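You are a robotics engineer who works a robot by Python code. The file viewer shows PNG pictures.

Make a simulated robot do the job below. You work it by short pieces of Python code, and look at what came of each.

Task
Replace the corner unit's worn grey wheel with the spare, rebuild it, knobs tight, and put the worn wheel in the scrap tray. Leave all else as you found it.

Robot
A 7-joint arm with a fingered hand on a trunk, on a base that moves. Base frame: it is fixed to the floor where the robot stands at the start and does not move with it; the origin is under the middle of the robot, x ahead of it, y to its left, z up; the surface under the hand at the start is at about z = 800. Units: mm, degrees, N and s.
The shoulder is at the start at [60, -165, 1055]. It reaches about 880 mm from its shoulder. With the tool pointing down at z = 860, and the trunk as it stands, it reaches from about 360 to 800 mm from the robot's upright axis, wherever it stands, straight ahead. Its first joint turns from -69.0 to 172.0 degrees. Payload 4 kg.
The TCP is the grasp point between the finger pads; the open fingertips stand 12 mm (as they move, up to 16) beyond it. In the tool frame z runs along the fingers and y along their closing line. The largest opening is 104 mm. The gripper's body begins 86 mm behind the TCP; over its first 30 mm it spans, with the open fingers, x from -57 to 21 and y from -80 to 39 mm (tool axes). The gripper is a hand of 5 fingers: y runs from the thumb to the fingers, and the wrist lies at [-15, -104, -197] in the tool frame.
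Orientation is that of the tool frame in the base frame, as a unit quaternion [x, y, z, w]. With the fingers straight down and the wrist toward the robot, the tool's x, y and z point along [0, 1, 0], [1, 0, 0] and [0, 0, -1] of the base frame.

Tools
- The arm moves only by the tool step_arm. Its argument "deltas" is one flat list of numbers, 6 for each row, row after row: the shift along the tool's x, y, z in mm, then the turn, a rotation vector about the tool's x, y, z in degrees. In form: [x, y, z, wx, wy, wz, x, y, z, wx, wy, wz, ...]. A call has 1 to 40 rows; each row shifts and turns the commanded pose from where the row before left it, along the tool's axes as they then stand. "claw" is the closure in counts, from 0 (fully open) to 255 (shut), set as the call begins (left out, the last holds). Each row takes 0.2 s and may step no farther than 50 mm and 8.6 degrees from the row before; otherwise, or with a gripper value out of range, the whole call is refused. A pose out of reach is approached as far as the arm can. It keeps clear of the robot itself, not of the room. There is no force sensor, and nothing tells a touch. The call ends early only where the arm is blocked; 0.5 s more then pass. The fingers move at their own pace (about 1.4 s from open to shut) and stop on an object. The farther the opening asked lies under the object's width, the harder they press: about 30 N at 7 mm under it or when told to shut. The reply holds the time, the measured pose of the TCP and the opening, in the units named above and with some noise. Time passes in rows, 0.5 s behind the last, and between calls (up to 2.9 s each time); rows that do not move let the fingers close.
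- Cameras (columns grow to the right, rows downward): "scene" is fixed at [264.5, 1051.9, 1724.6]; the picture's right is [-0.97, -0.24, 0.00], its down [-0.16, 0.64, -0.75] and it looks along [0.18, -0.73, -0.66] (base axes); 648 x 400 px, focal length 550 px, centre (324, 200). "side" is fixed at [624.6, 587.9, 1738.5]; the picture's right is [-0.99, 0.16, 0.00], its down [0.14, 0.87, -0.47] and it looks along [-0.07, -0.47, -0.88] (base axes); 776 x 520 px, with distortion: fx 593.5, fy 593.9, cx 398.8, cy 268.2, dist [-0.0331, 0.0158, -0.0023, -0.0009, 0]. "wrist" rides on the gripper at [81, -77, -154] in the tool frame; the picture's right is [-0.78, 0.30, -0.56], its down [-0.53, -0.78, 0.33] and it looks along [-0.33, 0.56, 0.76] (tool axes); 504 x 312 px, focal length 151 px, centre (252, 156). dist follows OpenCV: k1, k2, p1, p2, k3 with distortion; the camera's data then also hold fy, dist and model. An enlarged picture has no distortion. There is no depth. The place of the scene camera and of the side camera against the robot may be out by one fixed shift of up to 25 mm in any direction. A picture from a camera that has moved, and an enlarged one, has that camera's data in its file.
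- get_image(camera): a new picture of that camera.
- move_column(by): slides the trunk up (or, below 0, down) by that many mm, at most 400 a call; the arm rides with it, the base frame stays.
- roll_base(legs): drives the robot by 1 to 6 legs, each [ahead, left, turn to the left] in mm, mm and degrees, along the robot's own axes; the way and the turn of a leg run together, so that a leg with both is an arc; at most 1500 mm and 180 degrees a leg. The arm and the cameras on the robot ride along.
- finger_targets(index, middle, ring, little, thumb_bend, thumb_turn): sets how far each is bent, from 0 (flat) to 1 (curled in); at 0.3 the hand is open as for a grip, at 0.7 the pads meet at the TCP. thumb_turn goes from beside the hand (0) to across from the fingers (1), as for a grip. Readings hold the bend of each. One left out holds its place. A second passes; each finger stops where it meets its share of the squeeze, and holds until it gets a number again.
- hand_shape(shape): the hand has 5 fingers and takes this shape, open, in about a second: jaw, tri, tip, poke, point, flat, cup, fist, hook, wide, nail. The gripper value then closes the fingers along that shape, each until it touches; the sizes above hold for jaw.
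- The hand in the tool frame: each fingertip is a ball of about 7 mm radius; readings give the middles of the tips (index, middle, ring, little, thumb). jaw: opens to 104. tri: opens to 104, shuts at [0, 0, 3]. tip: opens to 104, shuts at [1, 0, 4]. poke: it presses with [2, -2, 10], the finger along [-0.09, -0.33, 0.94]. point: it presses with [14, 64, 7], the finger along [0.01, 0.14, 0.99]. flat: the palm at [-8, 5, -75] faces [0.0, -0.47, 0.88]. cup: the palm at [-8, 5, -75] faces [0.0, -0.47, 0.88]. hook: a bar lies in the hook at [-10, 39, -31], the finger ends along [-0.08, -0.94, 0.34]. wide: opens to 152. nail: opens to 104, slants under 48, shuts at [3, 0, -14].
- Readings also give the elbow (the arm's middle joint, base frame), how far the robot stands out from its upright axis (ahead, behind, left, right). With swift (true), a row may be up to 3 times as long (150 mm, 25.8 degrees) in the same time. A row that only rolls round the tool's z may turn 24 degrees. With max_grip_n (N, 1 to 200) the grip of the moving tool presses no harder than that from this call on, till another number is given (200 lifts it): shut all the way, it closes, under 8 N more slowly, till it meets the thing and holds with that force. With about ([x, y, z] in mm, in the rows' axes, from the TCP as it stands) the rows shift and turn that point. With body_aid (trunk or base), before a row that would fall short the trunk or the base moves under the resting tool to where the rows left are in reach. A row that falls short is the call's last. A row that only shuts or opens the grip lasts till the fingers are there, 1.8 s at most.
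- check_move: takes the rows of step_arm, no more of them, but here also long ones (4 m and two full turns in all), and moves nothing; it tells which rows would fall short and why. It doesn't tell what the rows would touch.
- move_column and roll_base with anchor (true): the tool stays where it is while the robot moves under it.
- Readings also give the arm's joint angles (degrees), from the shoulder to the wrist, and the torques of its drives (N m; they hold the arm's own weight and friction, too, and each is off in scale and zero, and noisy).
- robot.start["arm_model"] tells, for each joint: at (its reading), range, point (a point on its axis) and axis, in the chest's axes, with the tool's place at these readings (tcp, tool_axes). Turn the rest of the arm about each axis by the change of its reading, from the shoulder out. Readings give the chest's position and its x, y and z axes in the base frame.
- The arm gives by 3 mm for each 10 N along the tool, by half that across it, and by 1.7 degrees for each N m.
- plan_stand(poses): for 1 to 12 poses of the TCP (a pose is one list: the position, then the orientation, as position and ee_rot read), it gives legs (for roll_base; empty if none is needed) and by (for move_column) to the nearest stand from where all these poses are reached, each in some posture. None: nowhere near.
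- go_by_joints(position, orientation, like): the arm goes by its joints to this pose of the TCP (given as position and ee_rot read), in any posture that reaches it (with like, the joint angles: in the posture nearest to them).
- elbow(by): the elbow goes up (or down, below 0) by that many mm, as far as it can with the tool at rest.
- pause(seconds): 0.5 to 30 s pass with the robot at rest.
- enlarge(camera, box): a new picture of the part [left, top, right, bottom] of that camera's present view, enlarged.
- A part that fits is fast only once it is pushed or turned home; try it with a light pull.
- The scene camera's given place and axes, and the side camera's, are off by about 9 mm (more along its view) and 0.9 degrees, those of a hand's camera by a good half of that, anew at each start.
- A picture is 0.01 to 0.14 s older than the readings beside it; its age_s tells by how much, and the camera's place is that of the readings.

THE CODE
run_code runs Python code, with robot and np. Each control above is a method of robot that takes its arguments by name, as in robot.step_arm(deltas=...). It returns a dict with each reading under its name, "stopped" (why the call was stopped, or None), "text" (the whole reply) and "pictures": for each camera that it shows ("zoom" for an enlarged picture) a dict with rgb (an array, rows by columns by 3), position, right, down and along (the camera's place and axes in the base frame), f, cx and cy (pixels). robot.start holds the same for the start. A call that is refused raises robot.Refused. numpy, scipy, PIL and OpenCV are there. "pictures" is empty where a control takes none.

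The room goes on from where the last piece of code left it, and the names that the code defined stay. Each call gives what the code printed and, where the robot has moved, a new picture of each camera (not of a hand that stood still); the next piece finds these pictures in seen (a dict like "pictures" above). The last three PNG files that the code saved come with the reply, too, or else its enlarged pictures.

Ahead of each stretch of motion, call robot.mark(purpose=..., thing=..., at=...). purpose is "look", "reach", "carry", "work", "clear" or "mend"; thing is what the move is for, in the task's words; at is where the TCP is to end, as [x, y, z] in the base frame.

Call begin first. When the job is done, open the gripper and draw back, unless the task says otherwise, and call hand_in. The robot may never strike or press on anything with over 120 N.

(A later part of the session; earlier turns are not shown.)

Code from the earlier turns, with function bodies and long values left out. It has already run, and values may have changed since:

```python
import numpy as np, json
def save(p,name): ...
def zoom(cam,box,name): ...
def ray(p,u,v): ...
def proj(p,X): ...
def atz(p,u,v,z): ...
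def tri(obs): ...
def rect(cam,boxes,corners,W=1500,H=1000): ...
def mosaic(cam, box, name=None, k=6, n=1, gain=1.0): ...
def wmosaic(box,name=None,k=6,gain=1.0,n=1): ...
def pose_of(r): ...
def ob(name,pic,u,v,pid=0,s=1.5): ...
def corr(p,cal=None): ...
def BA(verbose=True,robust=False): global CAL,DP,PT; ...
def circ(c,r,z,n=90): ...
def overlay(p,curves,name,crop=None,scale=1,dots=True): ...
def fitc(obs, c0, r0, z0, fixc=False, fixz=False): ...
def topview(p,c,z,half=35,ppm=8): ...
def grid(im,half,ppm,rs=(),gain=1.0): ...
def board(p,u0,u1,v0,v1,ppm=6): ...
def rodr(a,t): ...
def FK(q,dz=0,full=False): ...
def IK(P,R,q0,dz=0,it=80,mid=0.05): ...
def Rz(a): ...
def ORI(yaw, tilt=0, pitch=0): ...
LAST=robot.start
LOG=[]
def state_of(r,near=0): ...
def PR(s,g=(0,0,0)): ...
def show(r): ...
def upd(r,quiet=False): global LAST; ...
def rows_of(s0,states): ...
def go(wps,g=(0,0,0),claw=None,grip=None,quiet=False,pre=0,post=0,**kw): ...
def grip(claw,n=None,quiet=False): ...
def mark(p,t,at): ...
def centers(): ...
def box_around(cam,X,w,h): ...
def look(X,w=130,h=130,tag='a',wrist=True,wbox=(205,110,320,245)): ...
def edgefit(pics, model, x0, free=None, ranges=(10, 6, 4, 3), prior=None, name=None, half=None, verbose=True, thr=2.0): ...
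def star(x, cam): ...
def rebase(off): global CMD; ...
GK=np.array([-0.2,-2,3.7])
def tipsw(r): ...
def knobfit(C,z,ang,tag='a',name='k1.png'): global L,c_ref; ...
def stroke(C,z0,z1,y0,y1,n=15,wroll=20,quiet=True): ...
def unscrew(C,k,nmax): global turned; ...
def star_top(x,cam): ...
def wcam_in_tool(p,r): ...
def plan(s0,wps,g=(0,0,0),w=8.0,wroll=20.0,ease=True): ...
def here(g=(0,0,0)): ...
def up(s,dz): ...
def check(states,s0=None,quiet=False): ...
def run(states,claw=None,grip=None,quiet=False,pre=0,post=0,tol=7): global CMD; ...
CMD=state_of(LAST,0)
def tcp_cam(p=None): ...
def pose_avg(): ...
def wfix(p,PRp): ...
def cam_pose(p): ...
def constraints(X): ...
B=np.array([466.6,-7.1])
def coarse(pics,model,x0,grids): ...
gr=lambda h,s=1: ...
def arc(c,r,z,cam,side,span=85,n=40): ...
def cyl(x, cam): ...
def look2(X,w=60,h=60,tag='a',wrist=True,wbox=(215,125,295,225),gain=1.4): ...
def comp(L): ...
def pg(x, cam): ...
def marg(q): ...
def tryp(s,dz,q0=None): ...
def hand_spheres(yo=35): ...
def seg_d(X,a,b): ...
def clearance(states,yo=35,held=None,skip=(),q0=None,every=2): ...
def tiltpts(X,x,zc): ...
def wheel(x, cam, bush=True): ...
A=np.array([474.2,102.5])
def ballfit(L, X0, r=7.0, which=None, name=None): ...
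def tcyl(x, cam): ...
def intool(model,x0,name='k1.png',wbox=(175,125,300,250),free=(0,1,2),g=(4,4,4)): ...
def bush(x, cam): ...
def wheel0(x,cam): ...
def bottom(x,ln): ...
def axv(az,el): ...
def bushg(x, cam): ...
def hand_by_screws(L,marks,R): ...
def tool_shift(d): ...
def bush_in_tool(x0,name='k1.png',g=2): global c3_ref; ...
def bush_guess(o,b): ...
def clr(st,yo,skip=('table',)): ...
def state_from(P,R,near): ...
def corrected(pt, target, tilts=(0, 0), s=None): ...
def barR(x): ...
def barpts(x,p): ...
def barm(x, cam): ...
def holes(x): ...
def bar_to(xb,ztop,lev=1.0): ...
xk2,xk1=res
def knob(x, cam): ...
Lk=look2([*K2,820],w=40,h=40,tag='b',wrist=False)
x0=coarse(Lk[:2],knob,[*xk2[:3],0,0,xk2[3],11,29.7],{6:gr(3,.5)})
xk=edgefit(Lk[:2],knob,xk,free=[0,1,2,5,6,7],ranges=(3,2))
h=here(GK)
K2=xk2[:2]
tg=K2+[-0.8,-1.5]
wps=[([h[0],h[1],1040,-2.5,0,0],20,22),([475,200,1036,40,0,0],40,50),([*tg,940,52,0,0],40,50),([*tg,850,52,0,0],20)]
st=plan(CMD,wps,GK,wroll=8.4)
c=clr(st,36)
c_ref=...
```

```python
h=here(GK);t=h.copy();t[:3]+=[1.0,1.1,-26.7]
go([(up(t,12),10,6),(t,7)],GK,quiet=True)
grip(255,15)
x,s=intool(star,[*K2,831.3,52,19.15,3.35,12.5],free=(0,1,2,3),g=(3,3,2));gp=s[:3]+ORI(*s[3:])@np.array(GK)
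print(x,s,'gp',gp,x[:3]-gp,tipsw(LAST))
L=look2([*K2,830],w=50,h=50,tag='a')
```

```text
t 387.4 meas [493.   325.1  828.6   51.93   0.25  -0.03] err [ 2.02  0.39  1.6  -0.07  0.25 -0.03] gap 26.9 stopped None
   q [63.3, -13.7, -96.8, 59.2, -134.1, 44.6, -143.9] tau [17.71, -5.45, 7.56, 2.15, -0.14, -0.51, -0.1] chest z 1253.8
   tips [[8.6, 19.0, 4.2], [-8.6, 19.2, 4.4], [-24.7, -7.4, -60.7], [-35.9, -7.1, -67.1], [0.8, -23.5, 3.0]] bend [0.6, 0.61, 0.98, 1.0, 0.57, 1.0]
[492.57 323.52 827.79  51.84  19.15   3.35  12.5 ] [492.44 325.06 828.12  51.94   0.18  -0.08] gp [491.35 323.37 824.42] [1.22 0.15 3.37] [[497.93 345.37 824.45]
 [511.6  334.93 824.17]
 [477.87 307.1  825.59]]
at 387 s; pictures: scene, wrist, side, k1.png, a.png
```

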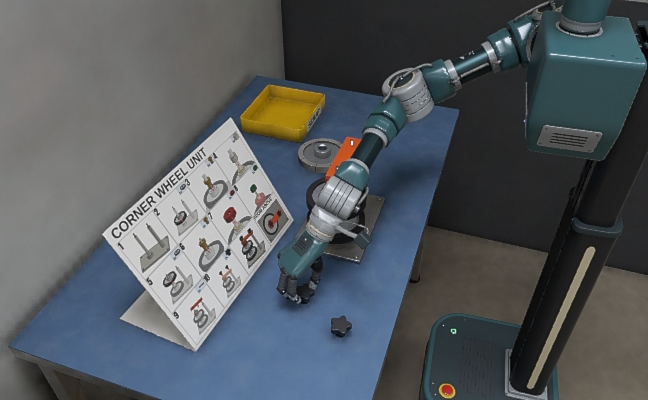

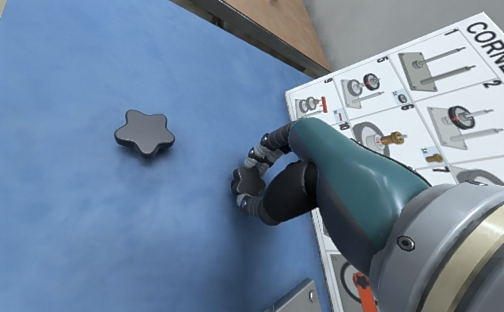

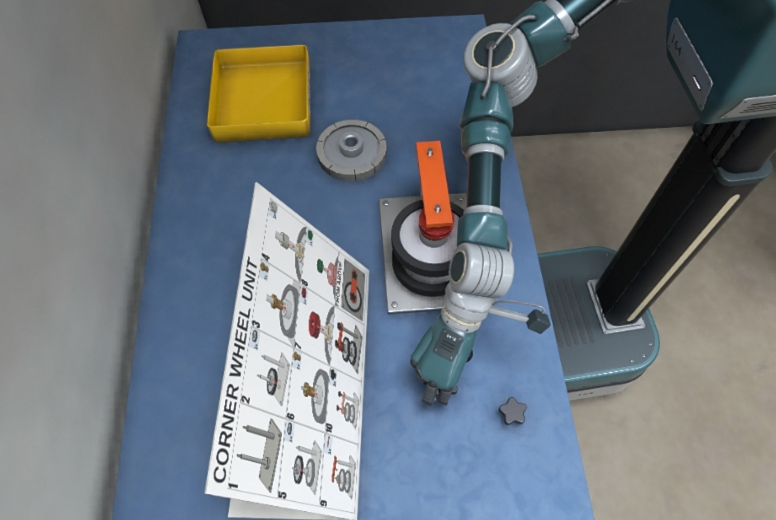

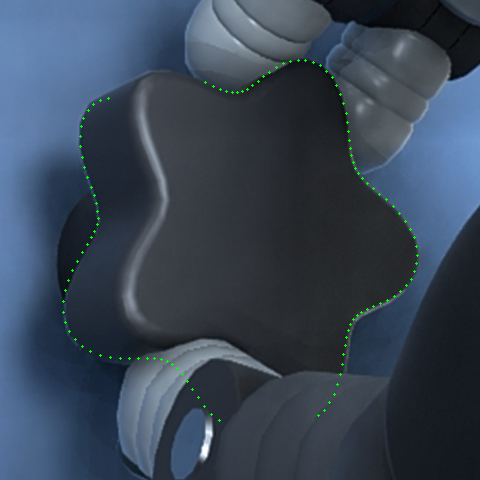

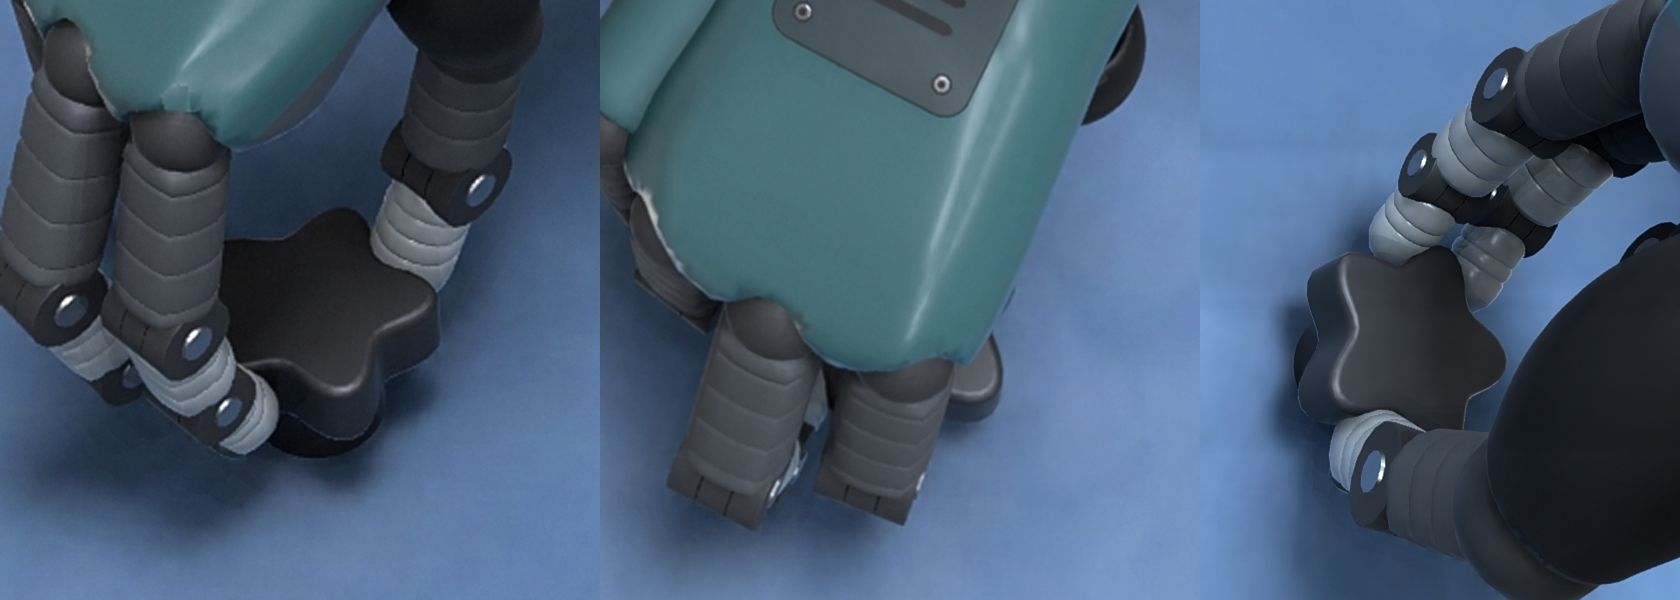

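```python
h=here(GK);tg=np.array(B)+[0.5,0.0]
wps=[(up(h,80),22,40),([482,255,1056,48,0,0],38,50),([472,130,1058,18,0,0],32,40),([*tg,1056,-20,0,0],28,16),([*tg,1034,-20,0,0],8)]
st=plan(CMD,wps,GK,wroll=8.4);print(len(st));c=clr(st,24)
G=np.array([s[:3]+ORI(*s[3:])@np.array(GK) for s in st])
print([ (round(np.hypot(*(g[:2]-A))),round(g[2]-24-1004.5)) for g in G if np.hypot(*(g[:2]-A))<130])
mark('carry','knob',[*B,1023])
run(st)
c_ref=np.array(B)
L=look2([*B,1020],w=45,h=45,tag='a')
x0=coarse(L[:2],knob,[*B,1040,0,0,-20,11.95,28.9],{0:gr(4),1:gr(4),2:gr(4)})
xk=edgefit(L[:2],knob,x0,free=[0,1,2,3,4,5],ranges=(6,4,3,2),name='k1.png');print(bottom(xk,30),B)
```

```text
21
{'post': (29.0, 20, 14), 'shaft': (44.4, 0, 29)} joint margin 8
[(117, 27), (86, 29), (56, 29), (26, 29), (4, 29), (29, 29), (56, 28), (82, 28), (105, 24), (110, 13), (110, 7), (110, 6)]
t 392.7 meas [ 469.     -5.8  1038.    -20.2     0.38    0.15] err [-0.05  1.8   0.3  -0.2   0.38  0.15] gap 27.1 stopped None
   q [91.9, 27.2, -96.1, 122.5, -125.2, 100.3, -66.1] tau [16.76, -0.46, 7.82, -0.12, -0.75, 0.49, -0.02] chest z 1258.1
   tips [[8.6, 19.0, 4.2], [-8.6, 19.2, 4.4], [-24.9, -4.9, -65.8], [-36.9, -5.1, -71.0], [0.8, -23.5, 3.0]] bend [0.6, 0.61, 1.0, 1.0, 0.57, 1.0]
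fit [ 466.19   -5.49 1041.24    3.25    0.43  -19.8    11.95   28.9 ] med res 0.08
[ 465.97   -3.79 1011.29] [466.6  -7.1]
at 393 s; pictures: scene, wrist, side, a.png, k1.png
```

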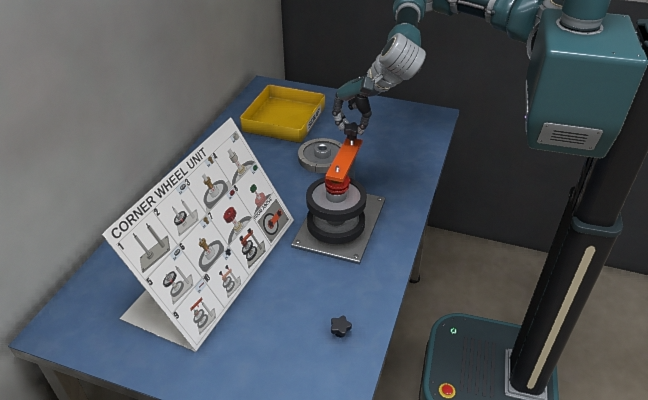

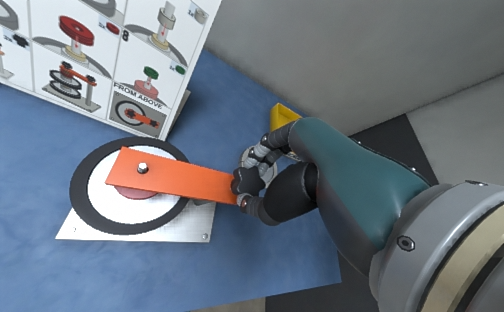

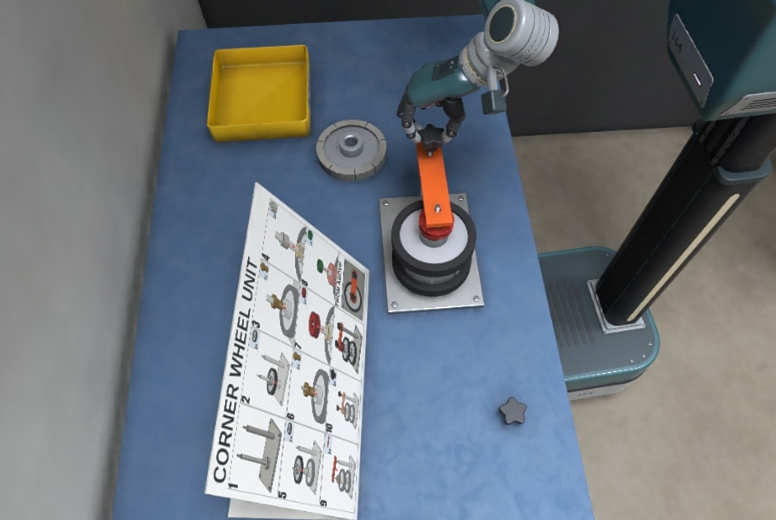

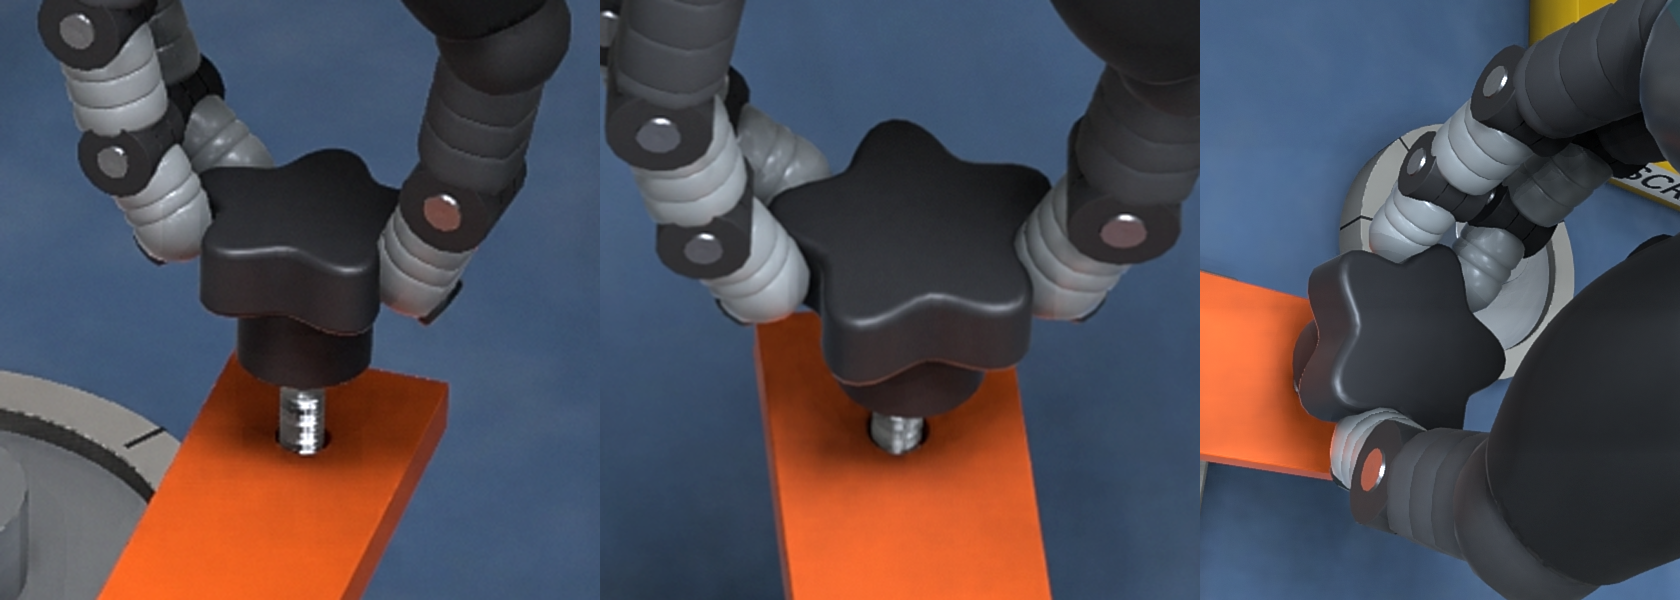

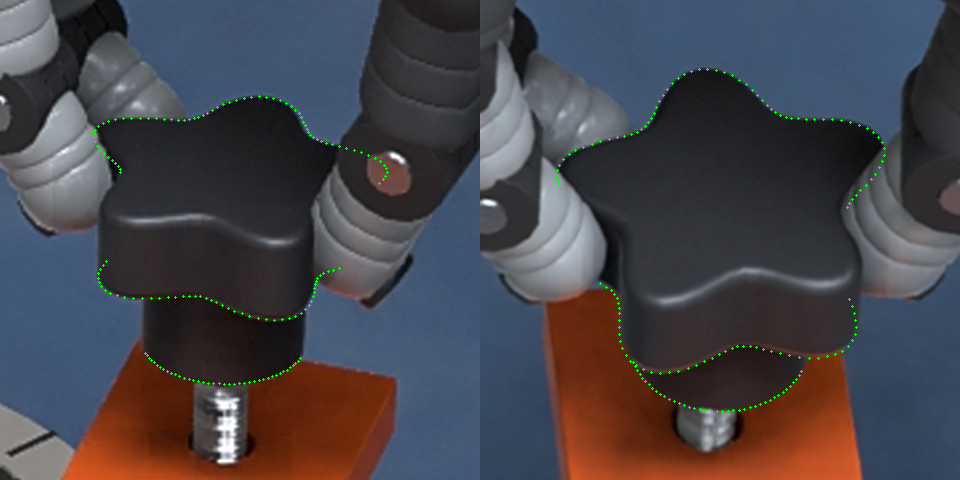

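```python
def hubm(x,cam):
    a0=np.arctan2(cam[1]-c_ref[1],cam[0]-c_ref[0]);el=np.degrees(np.arctan2(cam[2]-x[2],np.hypot(cam[0]-c_ref[0],cam[1]-c_ref[1])))
    cs=[arc(x,x[3],x[2],cam,'near',80 if el<42 else 55)]
    return cs
xh=edgefit(L[:2],hubm,[*bottom(xk,28.9),11.95],free=[0,1,2,3],ranges=(4,3,2))
xh=edgefit(L[:2],hubm,[*bottom(xk,28.9),11.95],free=[0,1,2],ranges=(4,3,2))
xs_=edgefit(L[:2],star,[*xk[:3],xk[5],19.15,3.35,12.5],free=[0,1,2,3],ranges=(4,3,2))
xs_=edgefit(L[:2],star,[*xk[:3],xk[5],19.15,3.35,12.5],free=[0,1,2,3,4,5,6],ranges=(4,3,2))
xk2_=edgefit(L[:2],knob,xk,free=[0,1,2,3,4,5,6,7],ranges=(3,2))
xk3_=edgefit(L[:2],knob,[*xk[:3],0,0,*xk[5:]],free=[0,1,2,5,6,7],ranges=(4,3,2),name='k1.png')
c_ref=K2
xs_=edgefit(Lk[:2],star,xk2,free=[0,1,2,3,4,5,6],ranges=(4,3,2))
c_ref=np.array(B)
def knobw(x,cam): return [tiltpts(c,x,x[2]) for c in star([x[0],x[1],x[2],x[5],19.15,3.35,12.5],cam)]
xw_=edgefit(L[2:],knobw,[*xk[:3],0,0,*xk[5:]],free=[0,1,2,3,4,5],ranges=(12,8,5,3,2),name='k2.png')
```

```text
fit [ 466.01   -4.08 1012.62   11.87] med res 0.11
fit [ 466.01   -4.13 1012.67   11.95] med res 0.11
fit [ 465.84   -5.69 1040.61  -19.98   19.15    3.35   12.5 ] med res 0.66
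fit [ 466.24   -5.18 1040.89  -19.39   18.88    3.27   11.73] med res 0.47
fit [ 466.18   -5.47 1041.27    3.35    0.37  -19.78   11.72   29.14] med res 0.09
fit [ 466.02   -4.7  1041.53    0.      0.    -19.78   12.29   28.96] med res 0.54
fit [489.71 323.41 830.86  52.04  19.18   3.42  12.47] med res 0.17
fit [ 466.74   -5.87 1039.25    3.75   -0.42  -19.39   11.95   28.9 ] med res 0.38
at 393 s; pictures: k1.png, k2.png
```

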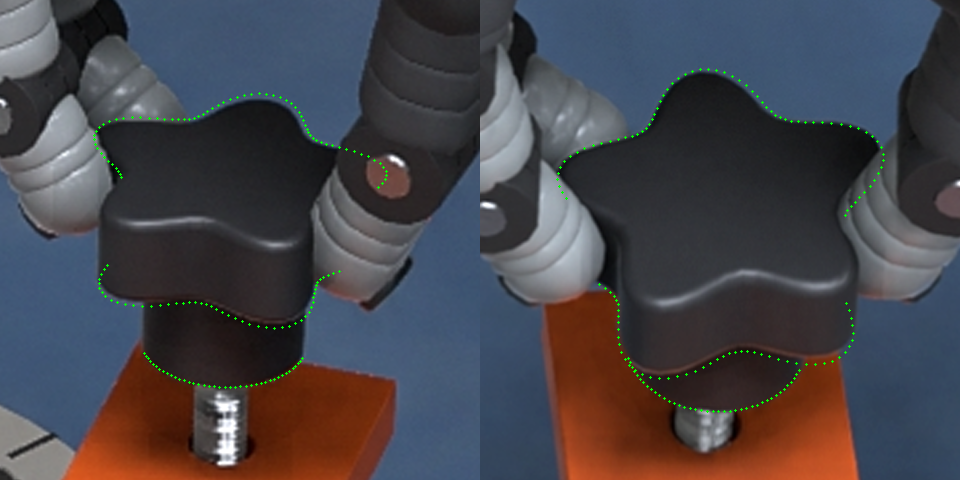

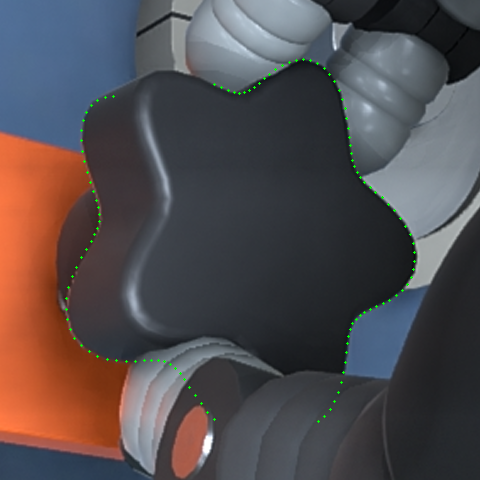

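```python
s1=corrected(bottom(xk,30),[*B,1007],(3.3,0.3));print(s1,CMD)
go([(s1,2)],w=2)
L=look2([*B,1020],w=45,h=45,tag='a')
x0=coarse(L[:2],knob,[*B,1037,0,0,-20,11.95,28.9],{0:gr(2),1:gr(2),2:gr(2)})
xk=edgefit(L[:2],knob,x0,free=[0,1,2,3,4,5],ranges=(6,4,3,2),name='k1.png');print(bottom(xk,30),B)
```

```text
[ 469.54   -9.38 1033.6   -20.04   -3.     -1.41] [ 469.05   -7.6  1037.7   -20.      0.      0.  ]
t 393.9 meas [ 470.7    -9.3  1034.9   -20.24   -2.64   -1.38] err [ 1.16  0.08  1.3  -0.2   0.36  0.04] gap 26.8 stopped None
   q [92.3, 25.5, -97.6, 121.4, -125.6, 102.3, -66.5] tau [17.96, -0.72, 8.35, -0.53, -0.63, 0.56, -0.08] chest z 1258.1
   tips [[8.6, 19.0, 4.2], [-8.6, 19.2, 4.4], [-24.7, -4.8, -65.3], [-36.9, -5.1, -71.0], [-1.2, -24.3, 3.3]] bend [0.61, 0.61, 1.0, 1.0, 0.57, 1.0]
fit [ 467.23   -7.61 1037.32    0.67   -0.45  -19.49   11.95   28.9 ] med res 0.04
[ 467.47   -7.26 1007.32] [466.6  -7.1]
at 394 s; pictures: scene, wrist, side, a.png, k1.png
```

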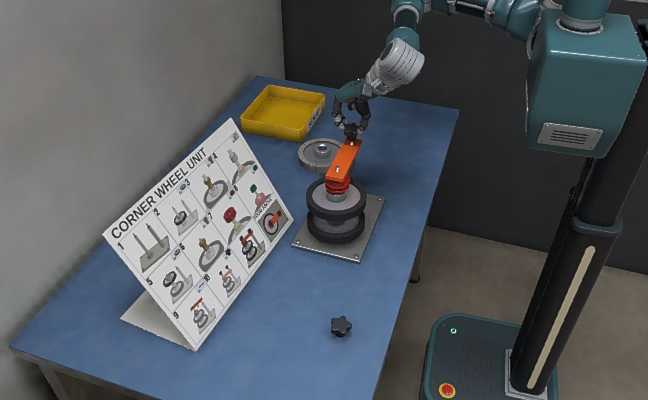

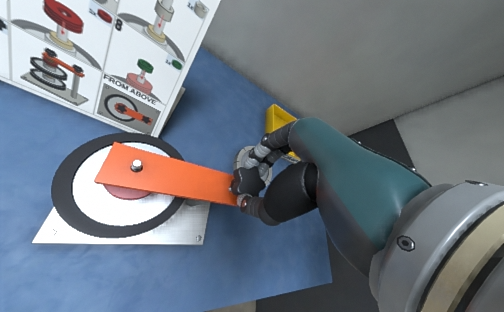

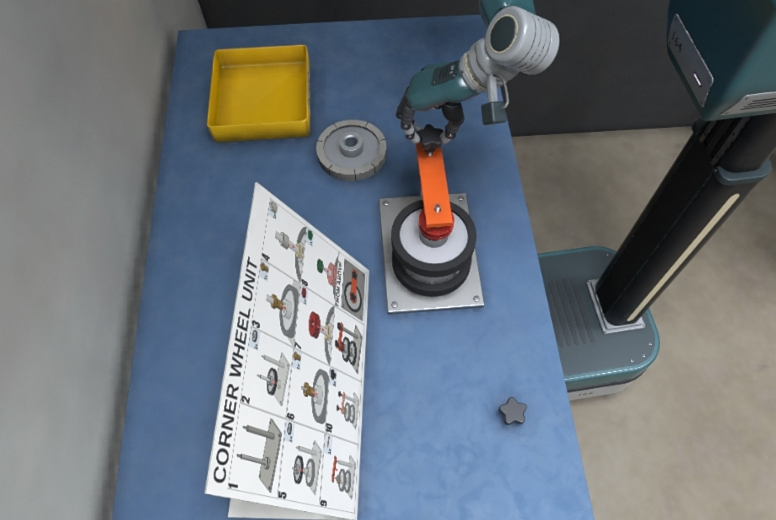

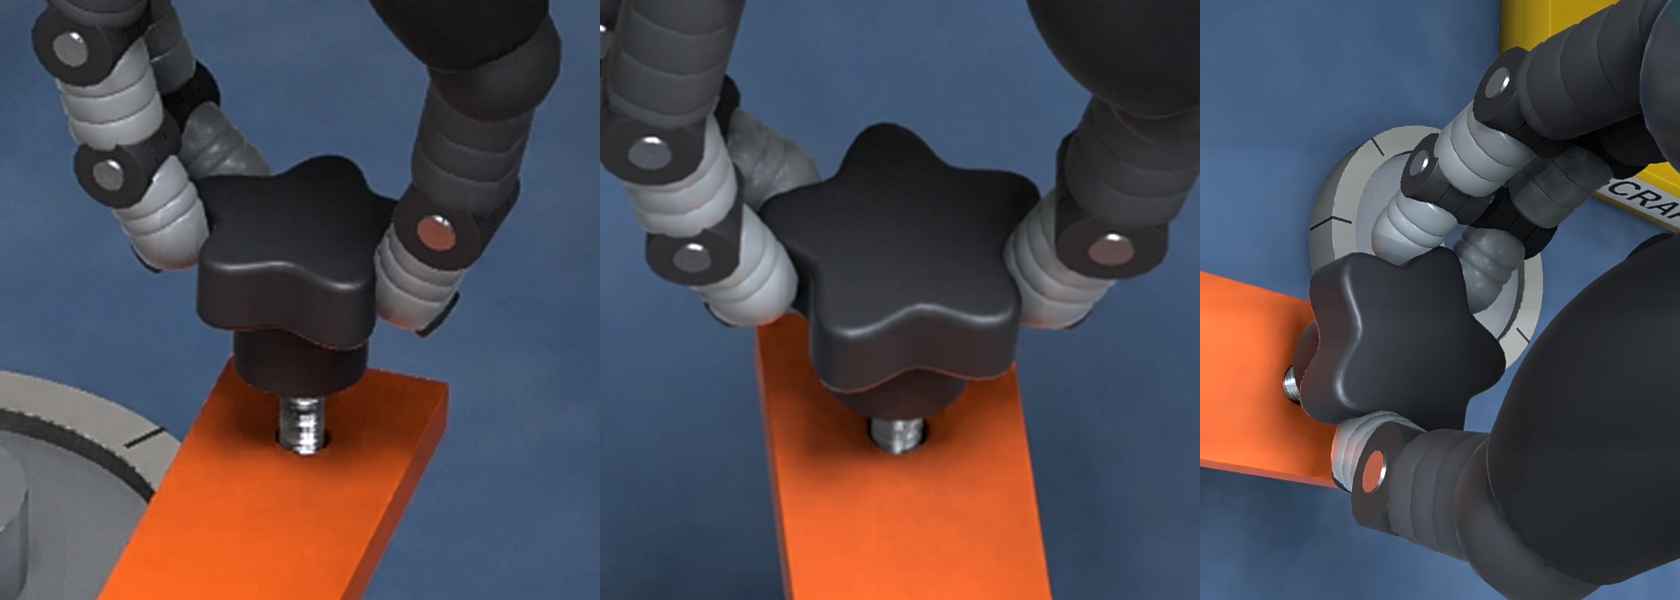

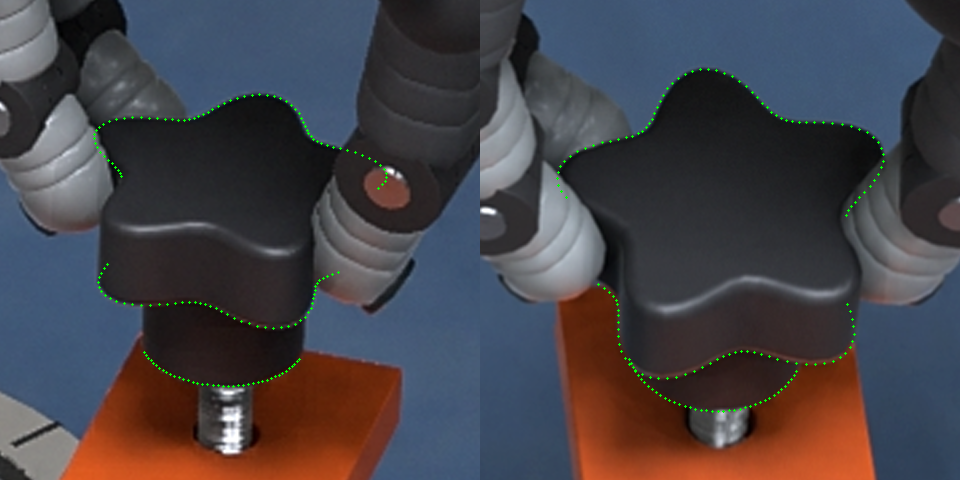

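```python
s1=corrected(bottom(xk,30),[*B,1006.3],(0.4,-0.3))
go([(s1,1.5,0),(up(s1,-11.3),2.5)])
L=look2([*B,1015],w=45,h=45,tag='a')
x0=coarse(L[:2],knob,[*B,1027,0,0,-20,11.95,28.9],{0:gr(2),1:gr(2),2:gr(8)})
xk=edgefit(L[:2],knob,x0,free=[0,1,2,3,4,5],ranges=(6,4,3,2),name='k1.png');print(bottom(xk,30),B)
```

```text
t 395.8 meas [ 469.9    -7.9  1023.4   -20.18   -3.4    -1.26] err [ 1.09  1.14  2.12 -0.15  0.08  0.  ] gap 26.8 stopped None
   q [94.4, 24.2, -101.0, 120.7, -124.4, 100.2, -64.9] tau [15.77, 0.2, 7.18, -0.28, -0.41, 0.06, -0.09] chest z 1254.9
   tips [[8.6, 19.0, 4.2], [-10.3, 19.0, 3.9], [-24.7, -4.0, -64.5], [-36.9, -5.1, -71.0], [-1.2, -24.3, 3.3]] bend [0.61, 0.61, 1.0, 1.0, 0.58, 1.0]
fit [ 466.38   -6.39 1026.75   -0.3    -0.32  -19.31   11.95   28.9 ] med res 0.07
[466.55  -6.55 996.76] [466.6  -7.1]
at 396 s; pictures: scene, wrist, side, a.png, k1.png
```

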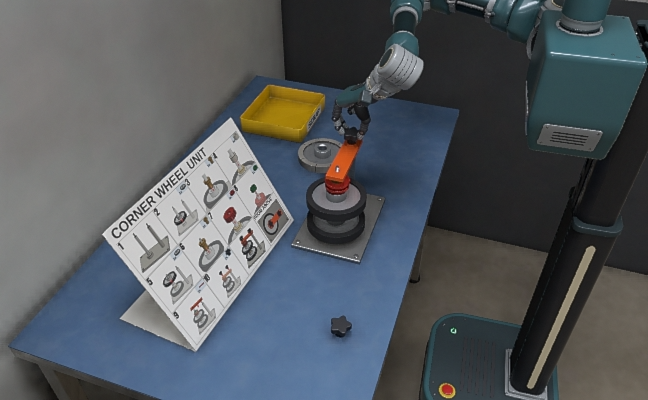

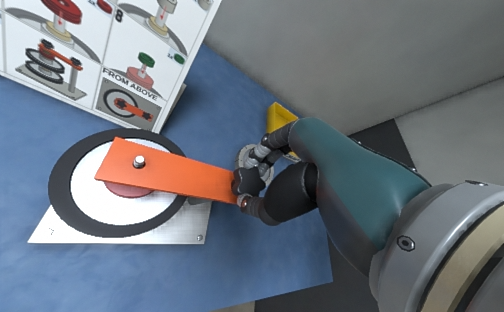

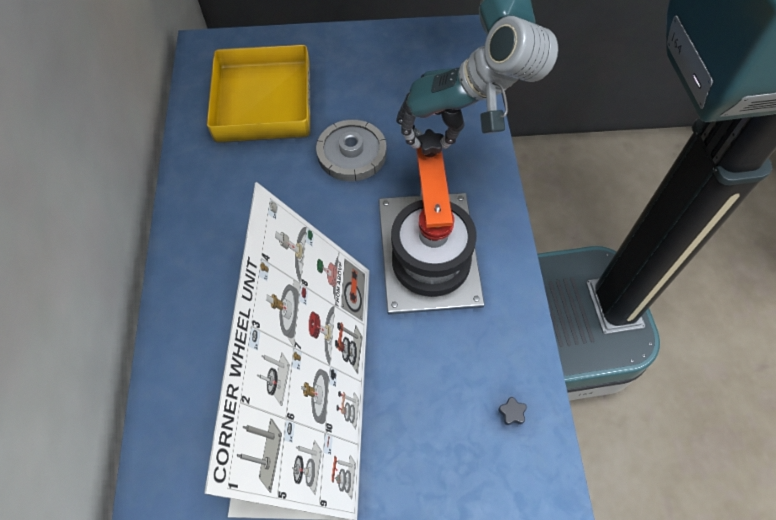

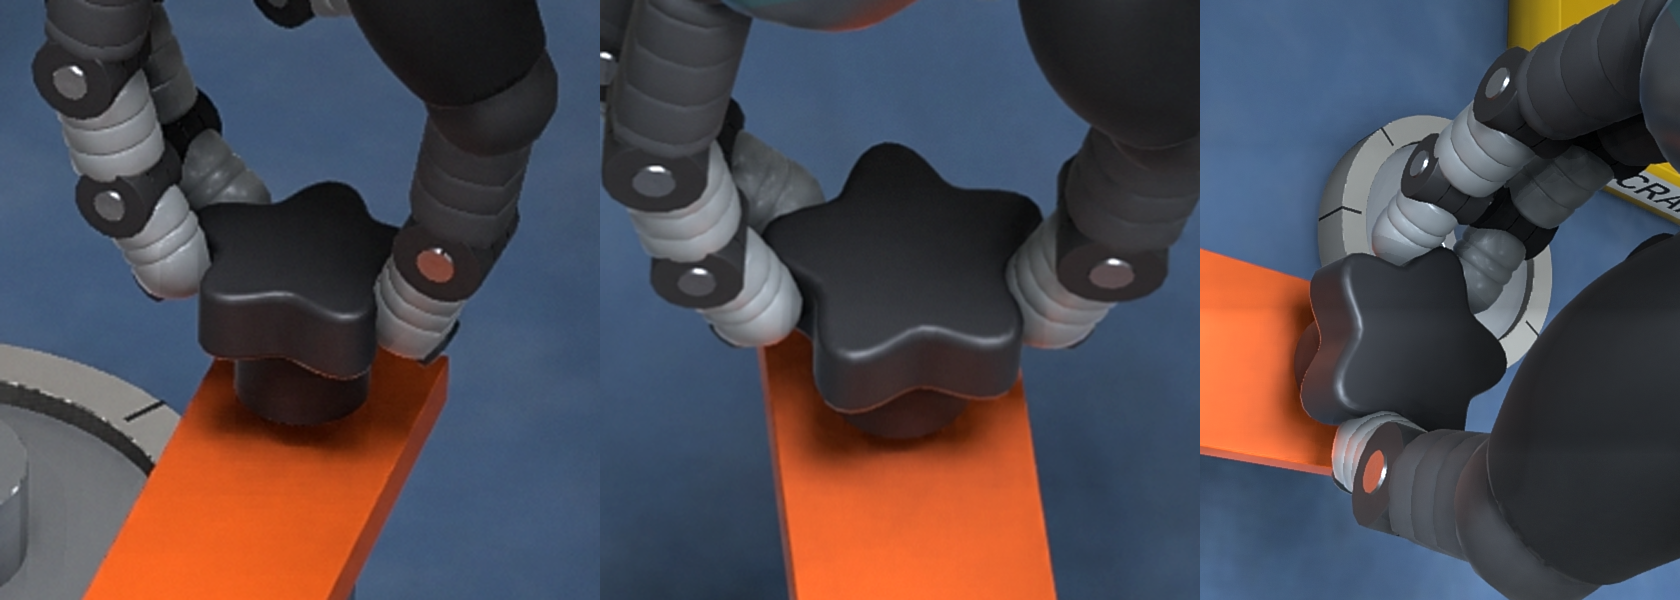

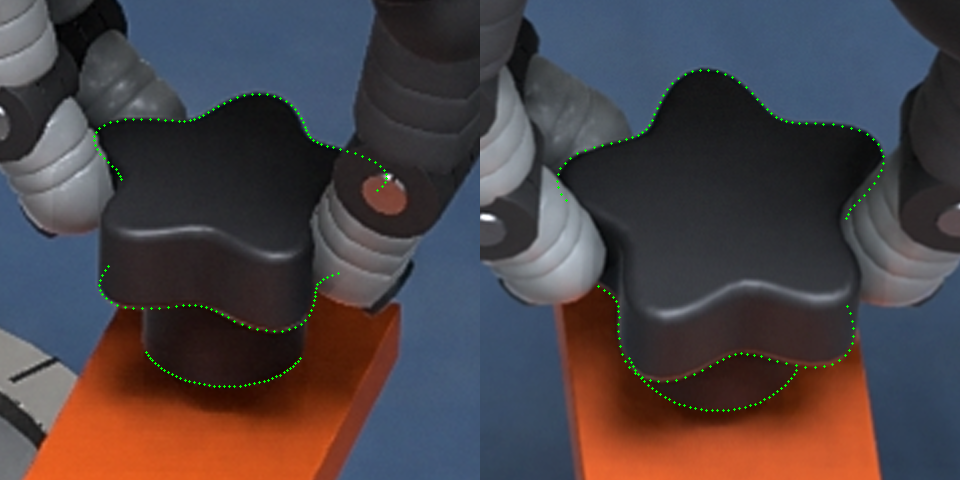

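```python
h=here(GK);print(h)
t=h.copy();t[:2]=B;t[2]-=1.2;t[3]=-238;t[4:6]*=0.8
mark('work','knob',[*B,1020])
go([(t,8)],GK,w=8.4)
L=look2([*B,1015],w=45,h=45,tag='a')
x0=coarse(L[:2],knob,[*B,1026,0,0,-237,11.95,28.9],{2:gr(2),5:gr(12,3)})
xk=edgefit(L[:2],knob,x0,free=[0,1,2,3,4,5],ranges=(6,4,3,2),name='k1.png')
xk=edgefit(L[:1],knob,[*B,x0[2],0,0,*x0[5:]],free=[0,2,5],ranges=(6,4,3,2))
```

```text
[ 466.86   -8.78 1017.56  -20.03   -3.48   -1.27]
t 401.8 meas [ 465.7    -4.3  1022.3  -238.23   -2.52   -1.31] err [ 0.45  1.36  2.22 -0.23  0.27 -0.3 ] gap 27.7 stopped None
   q [101.4, 34.5, -112.5, 95.7, -42.9, 58.7, 99.0] tau [15.89, -0.65, 7.2, -2.21, 0.17, -0.51, -0.21] chest z 1257.4
   tips [[8.6, 19.0, 4.2], [-9.1, 19.3, 4.1], [-24.7, -4.0, -64.5], [-36.9, -5.1, -71.0], [-0.4, -25.1, 2.9]] bend [0.61, 0.61, 1.0, 1.0, 0.57, 1.0]
fit [ 466.23   -6.93 1025.33   -1.22   -1.61 -235.61   11.95   28.9 ] med res 0.28
fit [ 466.63   -7.1  1025.55    0.      0.   -235.95   11.95   28.9 ] med res 0.4
at 402 s; pictures: scene, wrist, side, a.png, k1.png
```

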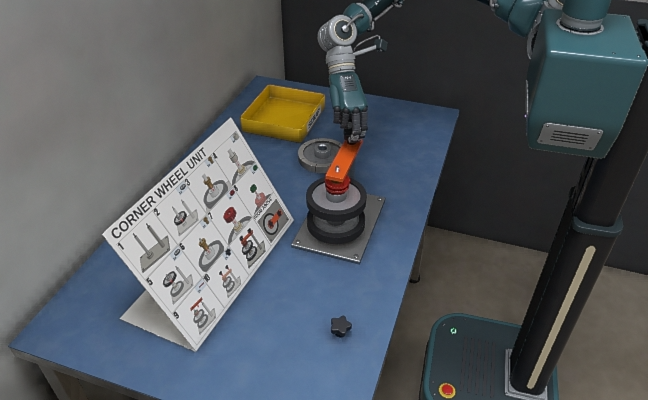

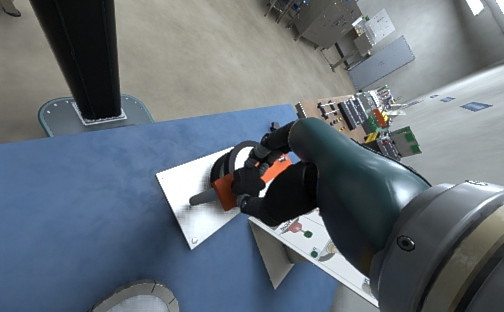

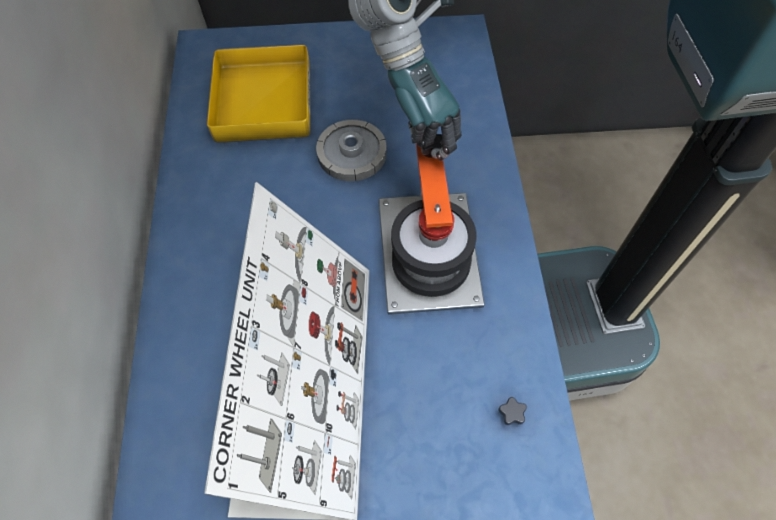

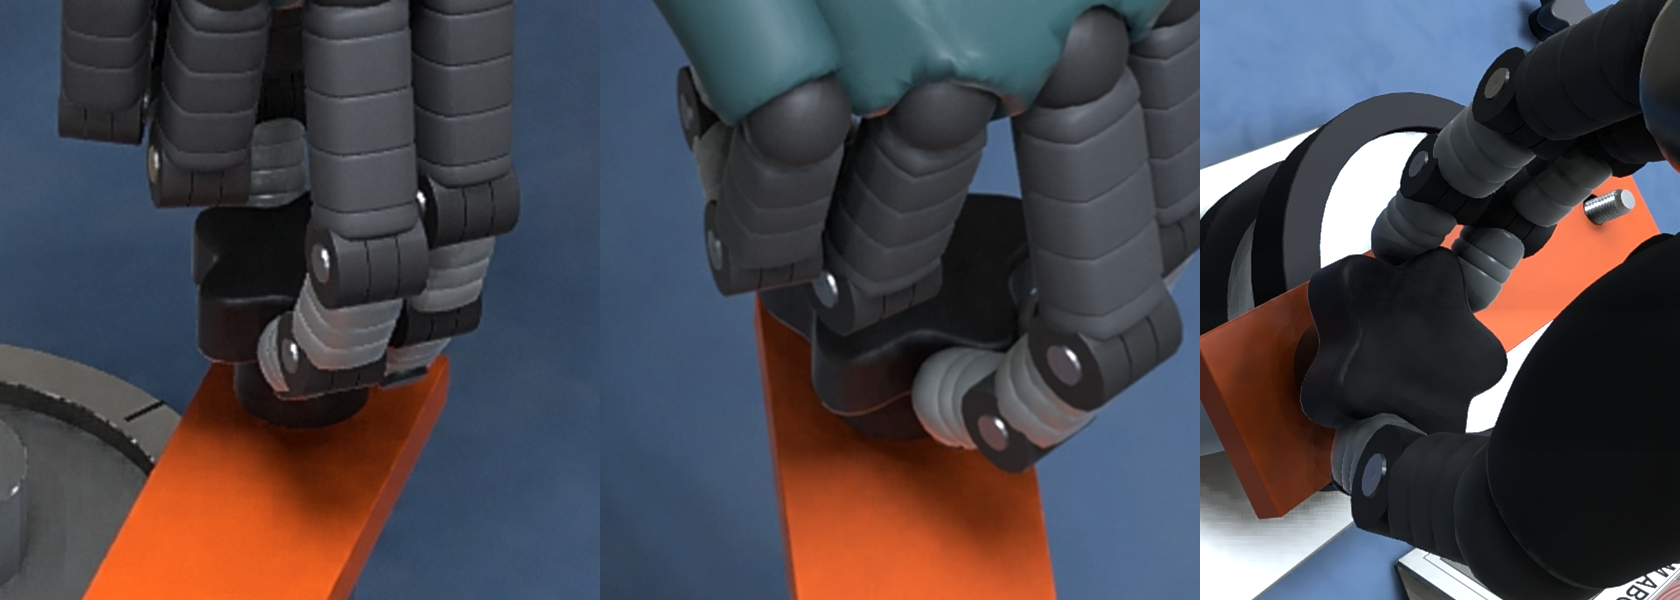

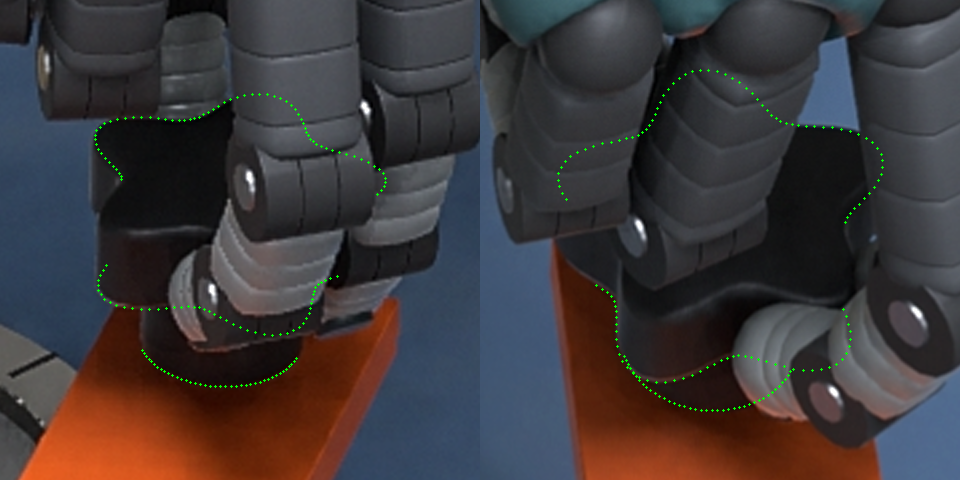

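```python
def unwind(C,z,y):
    h=here(GK);sts=[];s0=CMD
    if np.abs(h[4:]).max()>1e-6:
        t=h.copy();t[3]+=5;t[4:]=0;s0=np.array([*PR(t,GK)[0],*t[3:]]);sts=[s0]
    sts+=list(plan(s0,[([*C,z,y,0,0],8)],GK,wroll=23))
    return run(sts,claw=110,pre=1,quiet=True)
def kfit(C,z,ang,name='k1.png',dz=2):
    global c_ref,L
    c_ref=np.array(C);L=look2([*C,z-8],w=45,h=45,tag='a')
    x0=coarse(L[:1],knob,[*C,z,0,0,ang,11.95,28.9],{2:gr(dz,.5),5:gr(33,3)})
    x=edgefit(L[:1],knob,x0,free=[0,2,5],ranges=(5,3,2),name=name,verbose=False)
    return x
def screw(C,top,lobe,n=15,to=-238,wroll=20):
    z0=here(GK)[2];y0=here(GK)[3]
    r=go([([*C,z0-1.25*(y0-to)/360-0.3,to,0,0],8)],GK,claw=255,grip=n,pre=1,wroll=wroll,quiet=True)
    s=state_of(r,to);print('  end: yaw err',round(s[3]-to,1),'pos err',np.round(s[:3]-CMD[:3],1),'gap',r['finger_gap'],'tau',r['joint torques'][4:])
turned=217;top=1025.55;lobe=52
for i in range(4):
    unwind(B,top-7.8,lobe)
    k=kfit(B,top,lobe);print('turned',turned,'top',k[2].round(2),'lobe',k[5].round(1),'x',k[0].round(1))
    if abs(k[2]-top)>0.6 or abs(k[5]-lobe)>8: break
    screw(B,k[2],lobe)
    turned+=lobe+238-2;top=k[2]-1.25*(lobe+236)/360;lobe=52
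```

```text
turned 217 top 1025.54 lobe 51.3 x 466.7
  end: yaw err -0.1 pos err [ 1.6 -0.5  1.8] gap 29.6 tau [0.94, 0.2, 0.01]
turned 505 top 1024.52 lobe 50.7 x 466.6
  end: yaw err -0.5 pos err [ 1.2 -1.   0.1] gap 31.0 tau [1.27, -0.83, -0.18]
turned 793 top 1023.54 lobe 48.1 x 466.6
  end: yaw err -0.2 pos err [-1.9 -0.5 -1.8] gap 29.6 tau [1.28, -0.24, 0.0]
turned 1081 top 1022.54 lobe 48.9 x 466.7
  end: yaw err -0.3 pos err [-0.2 -1.9 -1.6] gap 29.4 tau [1.33, -0.85, -0.07]
at 441 s; pictures: scene, wrist, side, a.png, k1.png
```

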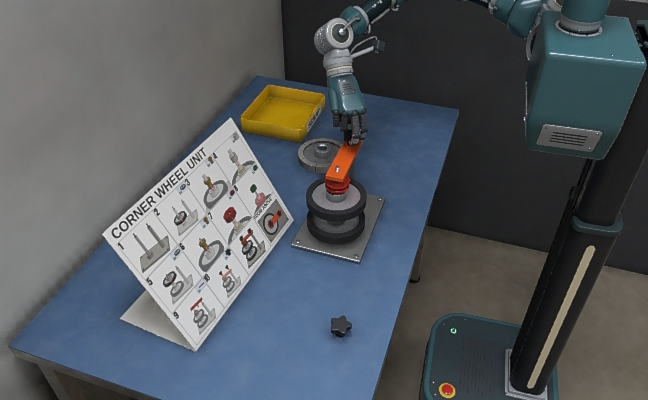

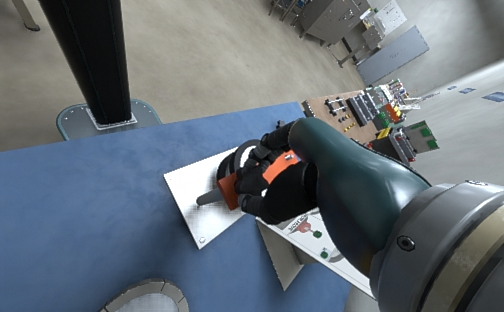

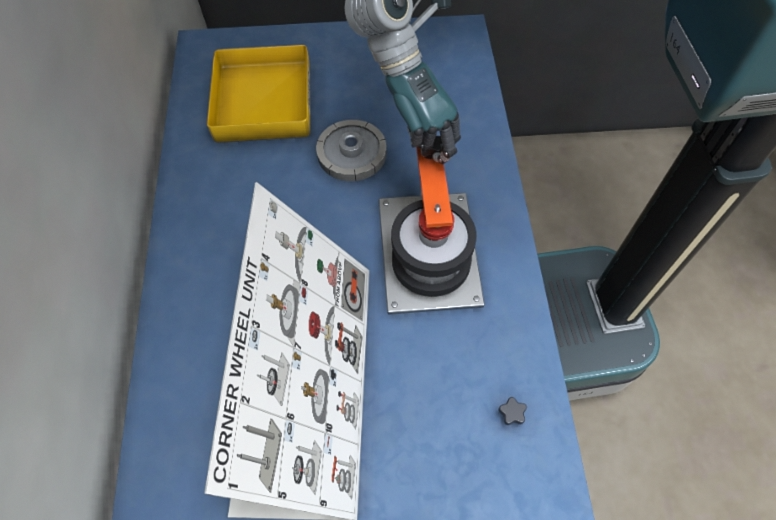

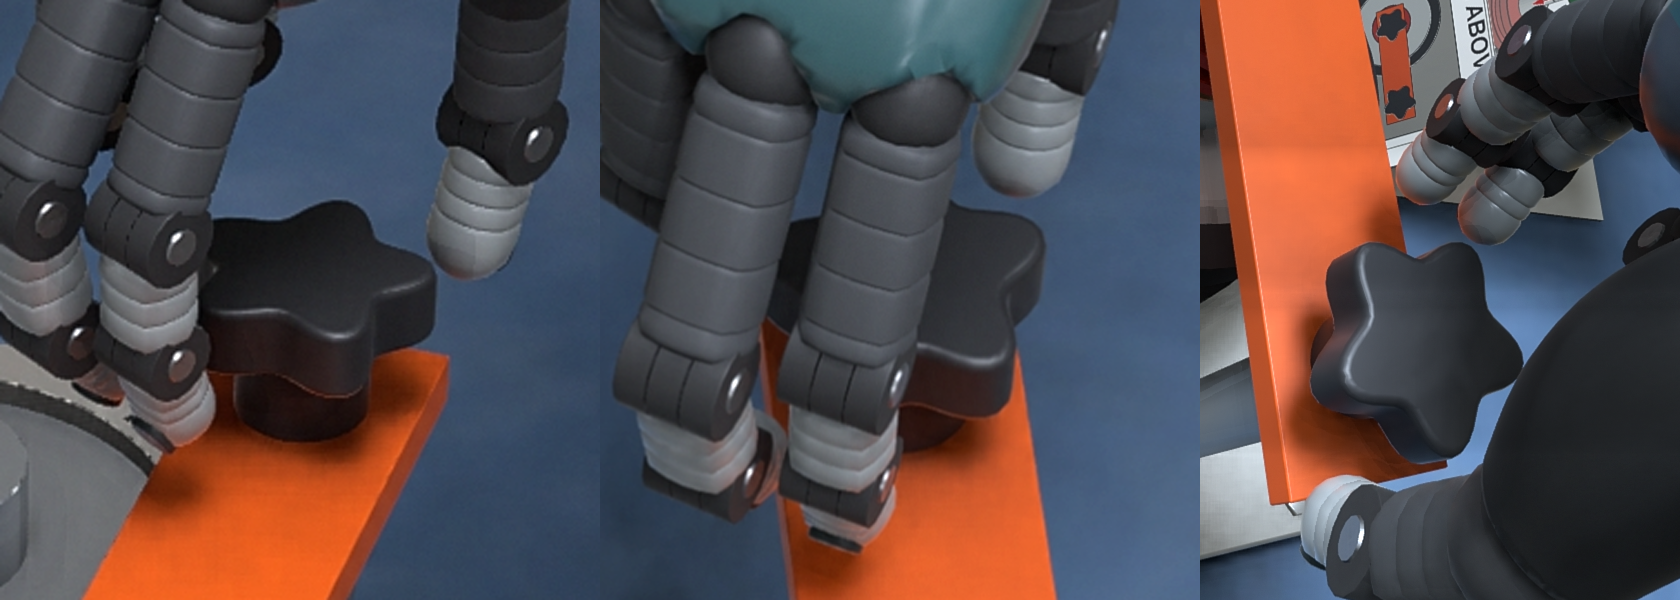

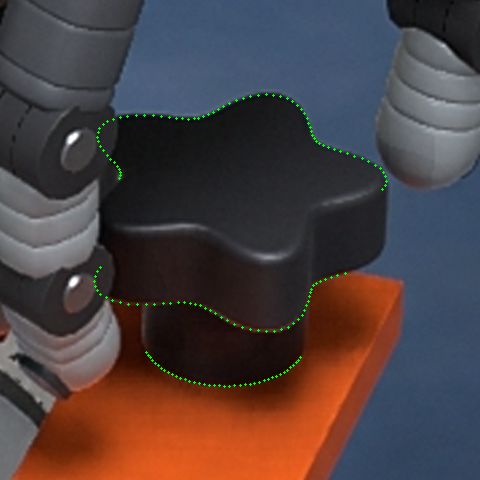

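```python
unwind(B,top-7.8,49)
k=kfit(B,top,49);print('top',k[2].round(2),'lobe',k[5].round(1))
def kang(C,top,guess,name='k2.png'):
    global c_ref
    c_ref=np.array(C);s=pose_avg();pw=wfix(wmosaic([215,145,285,215],None,gain=1.6),PR(s))
    x0=coarse([pw],star,[*C,top-2,guess,19.15,3.35,12.5],{0:gr(3),1:gr(3),3:np.arange(-6,33,3)})
    x=edgefit([pw],star,x0,free=[0,1,2,3],ranges=(8,5,3),name=name,verbose=False)
    return x,s
def turn(C,to,n=30,first=False,wroll=8):
    h=here(GK)
    r=go([([*C,h[2]-1.25*(h[3]-to)/360,to,0,0],8)],GK,claw=255 if first else None,grip=n if first else None,pre=1 if first else 0,wroll=wroll,quiet=True)
    x,s=kang(C,1021.3,to)
    print('hand cmd',to,'meas',s[3].round(1),'knob',x[3].round(1),'lag',(x[3]-s[3]).round(1),'gap',r['finger_gap'],'tau',r['joint torques'][4:],'tips',[r['fingertips'][i] for i in (0,1,4)],'err',np.round(s[:3]-CMD[:3],1))
    return x[3]-s[3]
lag=turn(B,-10,first=True,wroll=12);y=-10
while lag<5 and y>-150:
    y-=15;lag=turn(B,y)
k=kfit(B,1021.2,y+lag);print(k)
```

```text
top 1021.57 lobe 48.1
hand cmd -10 meas -10.1 knob -11.8 lag -1.8 gap 25.5 tau [-1.01, 1.0, 0.0] tips [[9.0, 17.0, 3.7], [-10.4, 21.9, 2.6], [0.0, -20.9, 1.7]] err [-2.1  0.8 -2.4]
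hand cmd -25 meas -24.8 knob -27.0 lag -2.2 gap 25.6 tau [-0.53, 1.53, -0.08] tips [[9.0, 17.0, 3.7], [-10.4, 21.9, 2.6], [1.3, -20.3, 2.1]] err [-1.4  1.  -2.6]
hand cmd -40 meas -40.0 knob -42.5 lag -2.5 gap 25.6 tau [0.24, 1.56, -0.13] tips [[9.0, 17.0, 3.7], [-10.4, 21.9, 2.6], [1.3, -20.3, 2.1]] err [-1.5  1.6 -2.5]
hand cmd -55 meas -54.8 knob -54.2 lag 0.7 gap 25.6 tau [0.46, 2.03, -0.17] tips [[9.5, 16.6, 2.9], [-8.9, 21.8, 3.7], [-1.7, -20.8, 1.7]] err [-0.7  2.3 -2.3]
hand cmd -70 meas -69.9 knob -67.5 lag 2.4 gap 25.3 tau [1.01, 2.17, -0.07] tips [[9.5, 16.6, 2.9], [-8.9, 21.8, 3.7], [-1.7, -20.8, 1.7]] err [ 1.2  2.2 -2. ]
hand cmd -85 meas -84.5 knob -79.6 lag 4.9 gap 25.2 tau [1.88, 2.14, -0.05] tips [[9.5, 16.3, 3.8], [-8.9, 21.8, 3.7], [-2.2, -21.9, 1.8]] err [ 1.7  2.1 -2.2]
hand cmd -100 meas -99.1 knob -90.2 lag 8.9 gap 24.2 tau [2.87, 2.99, 0.09] tips [[10.4, 15.0, 1.2], [-8.9, 21.8, 3.7], [-3.2, -20.0, 2.0]] err [ 2.8  1.6 -3.1]
[ 466.57   -7.1  1021.1     0.      0.    -89.71   11.95   28.9 ]
at 457 s; pictures: scene, wrist, side, k2.png, a.png, k1.png
```

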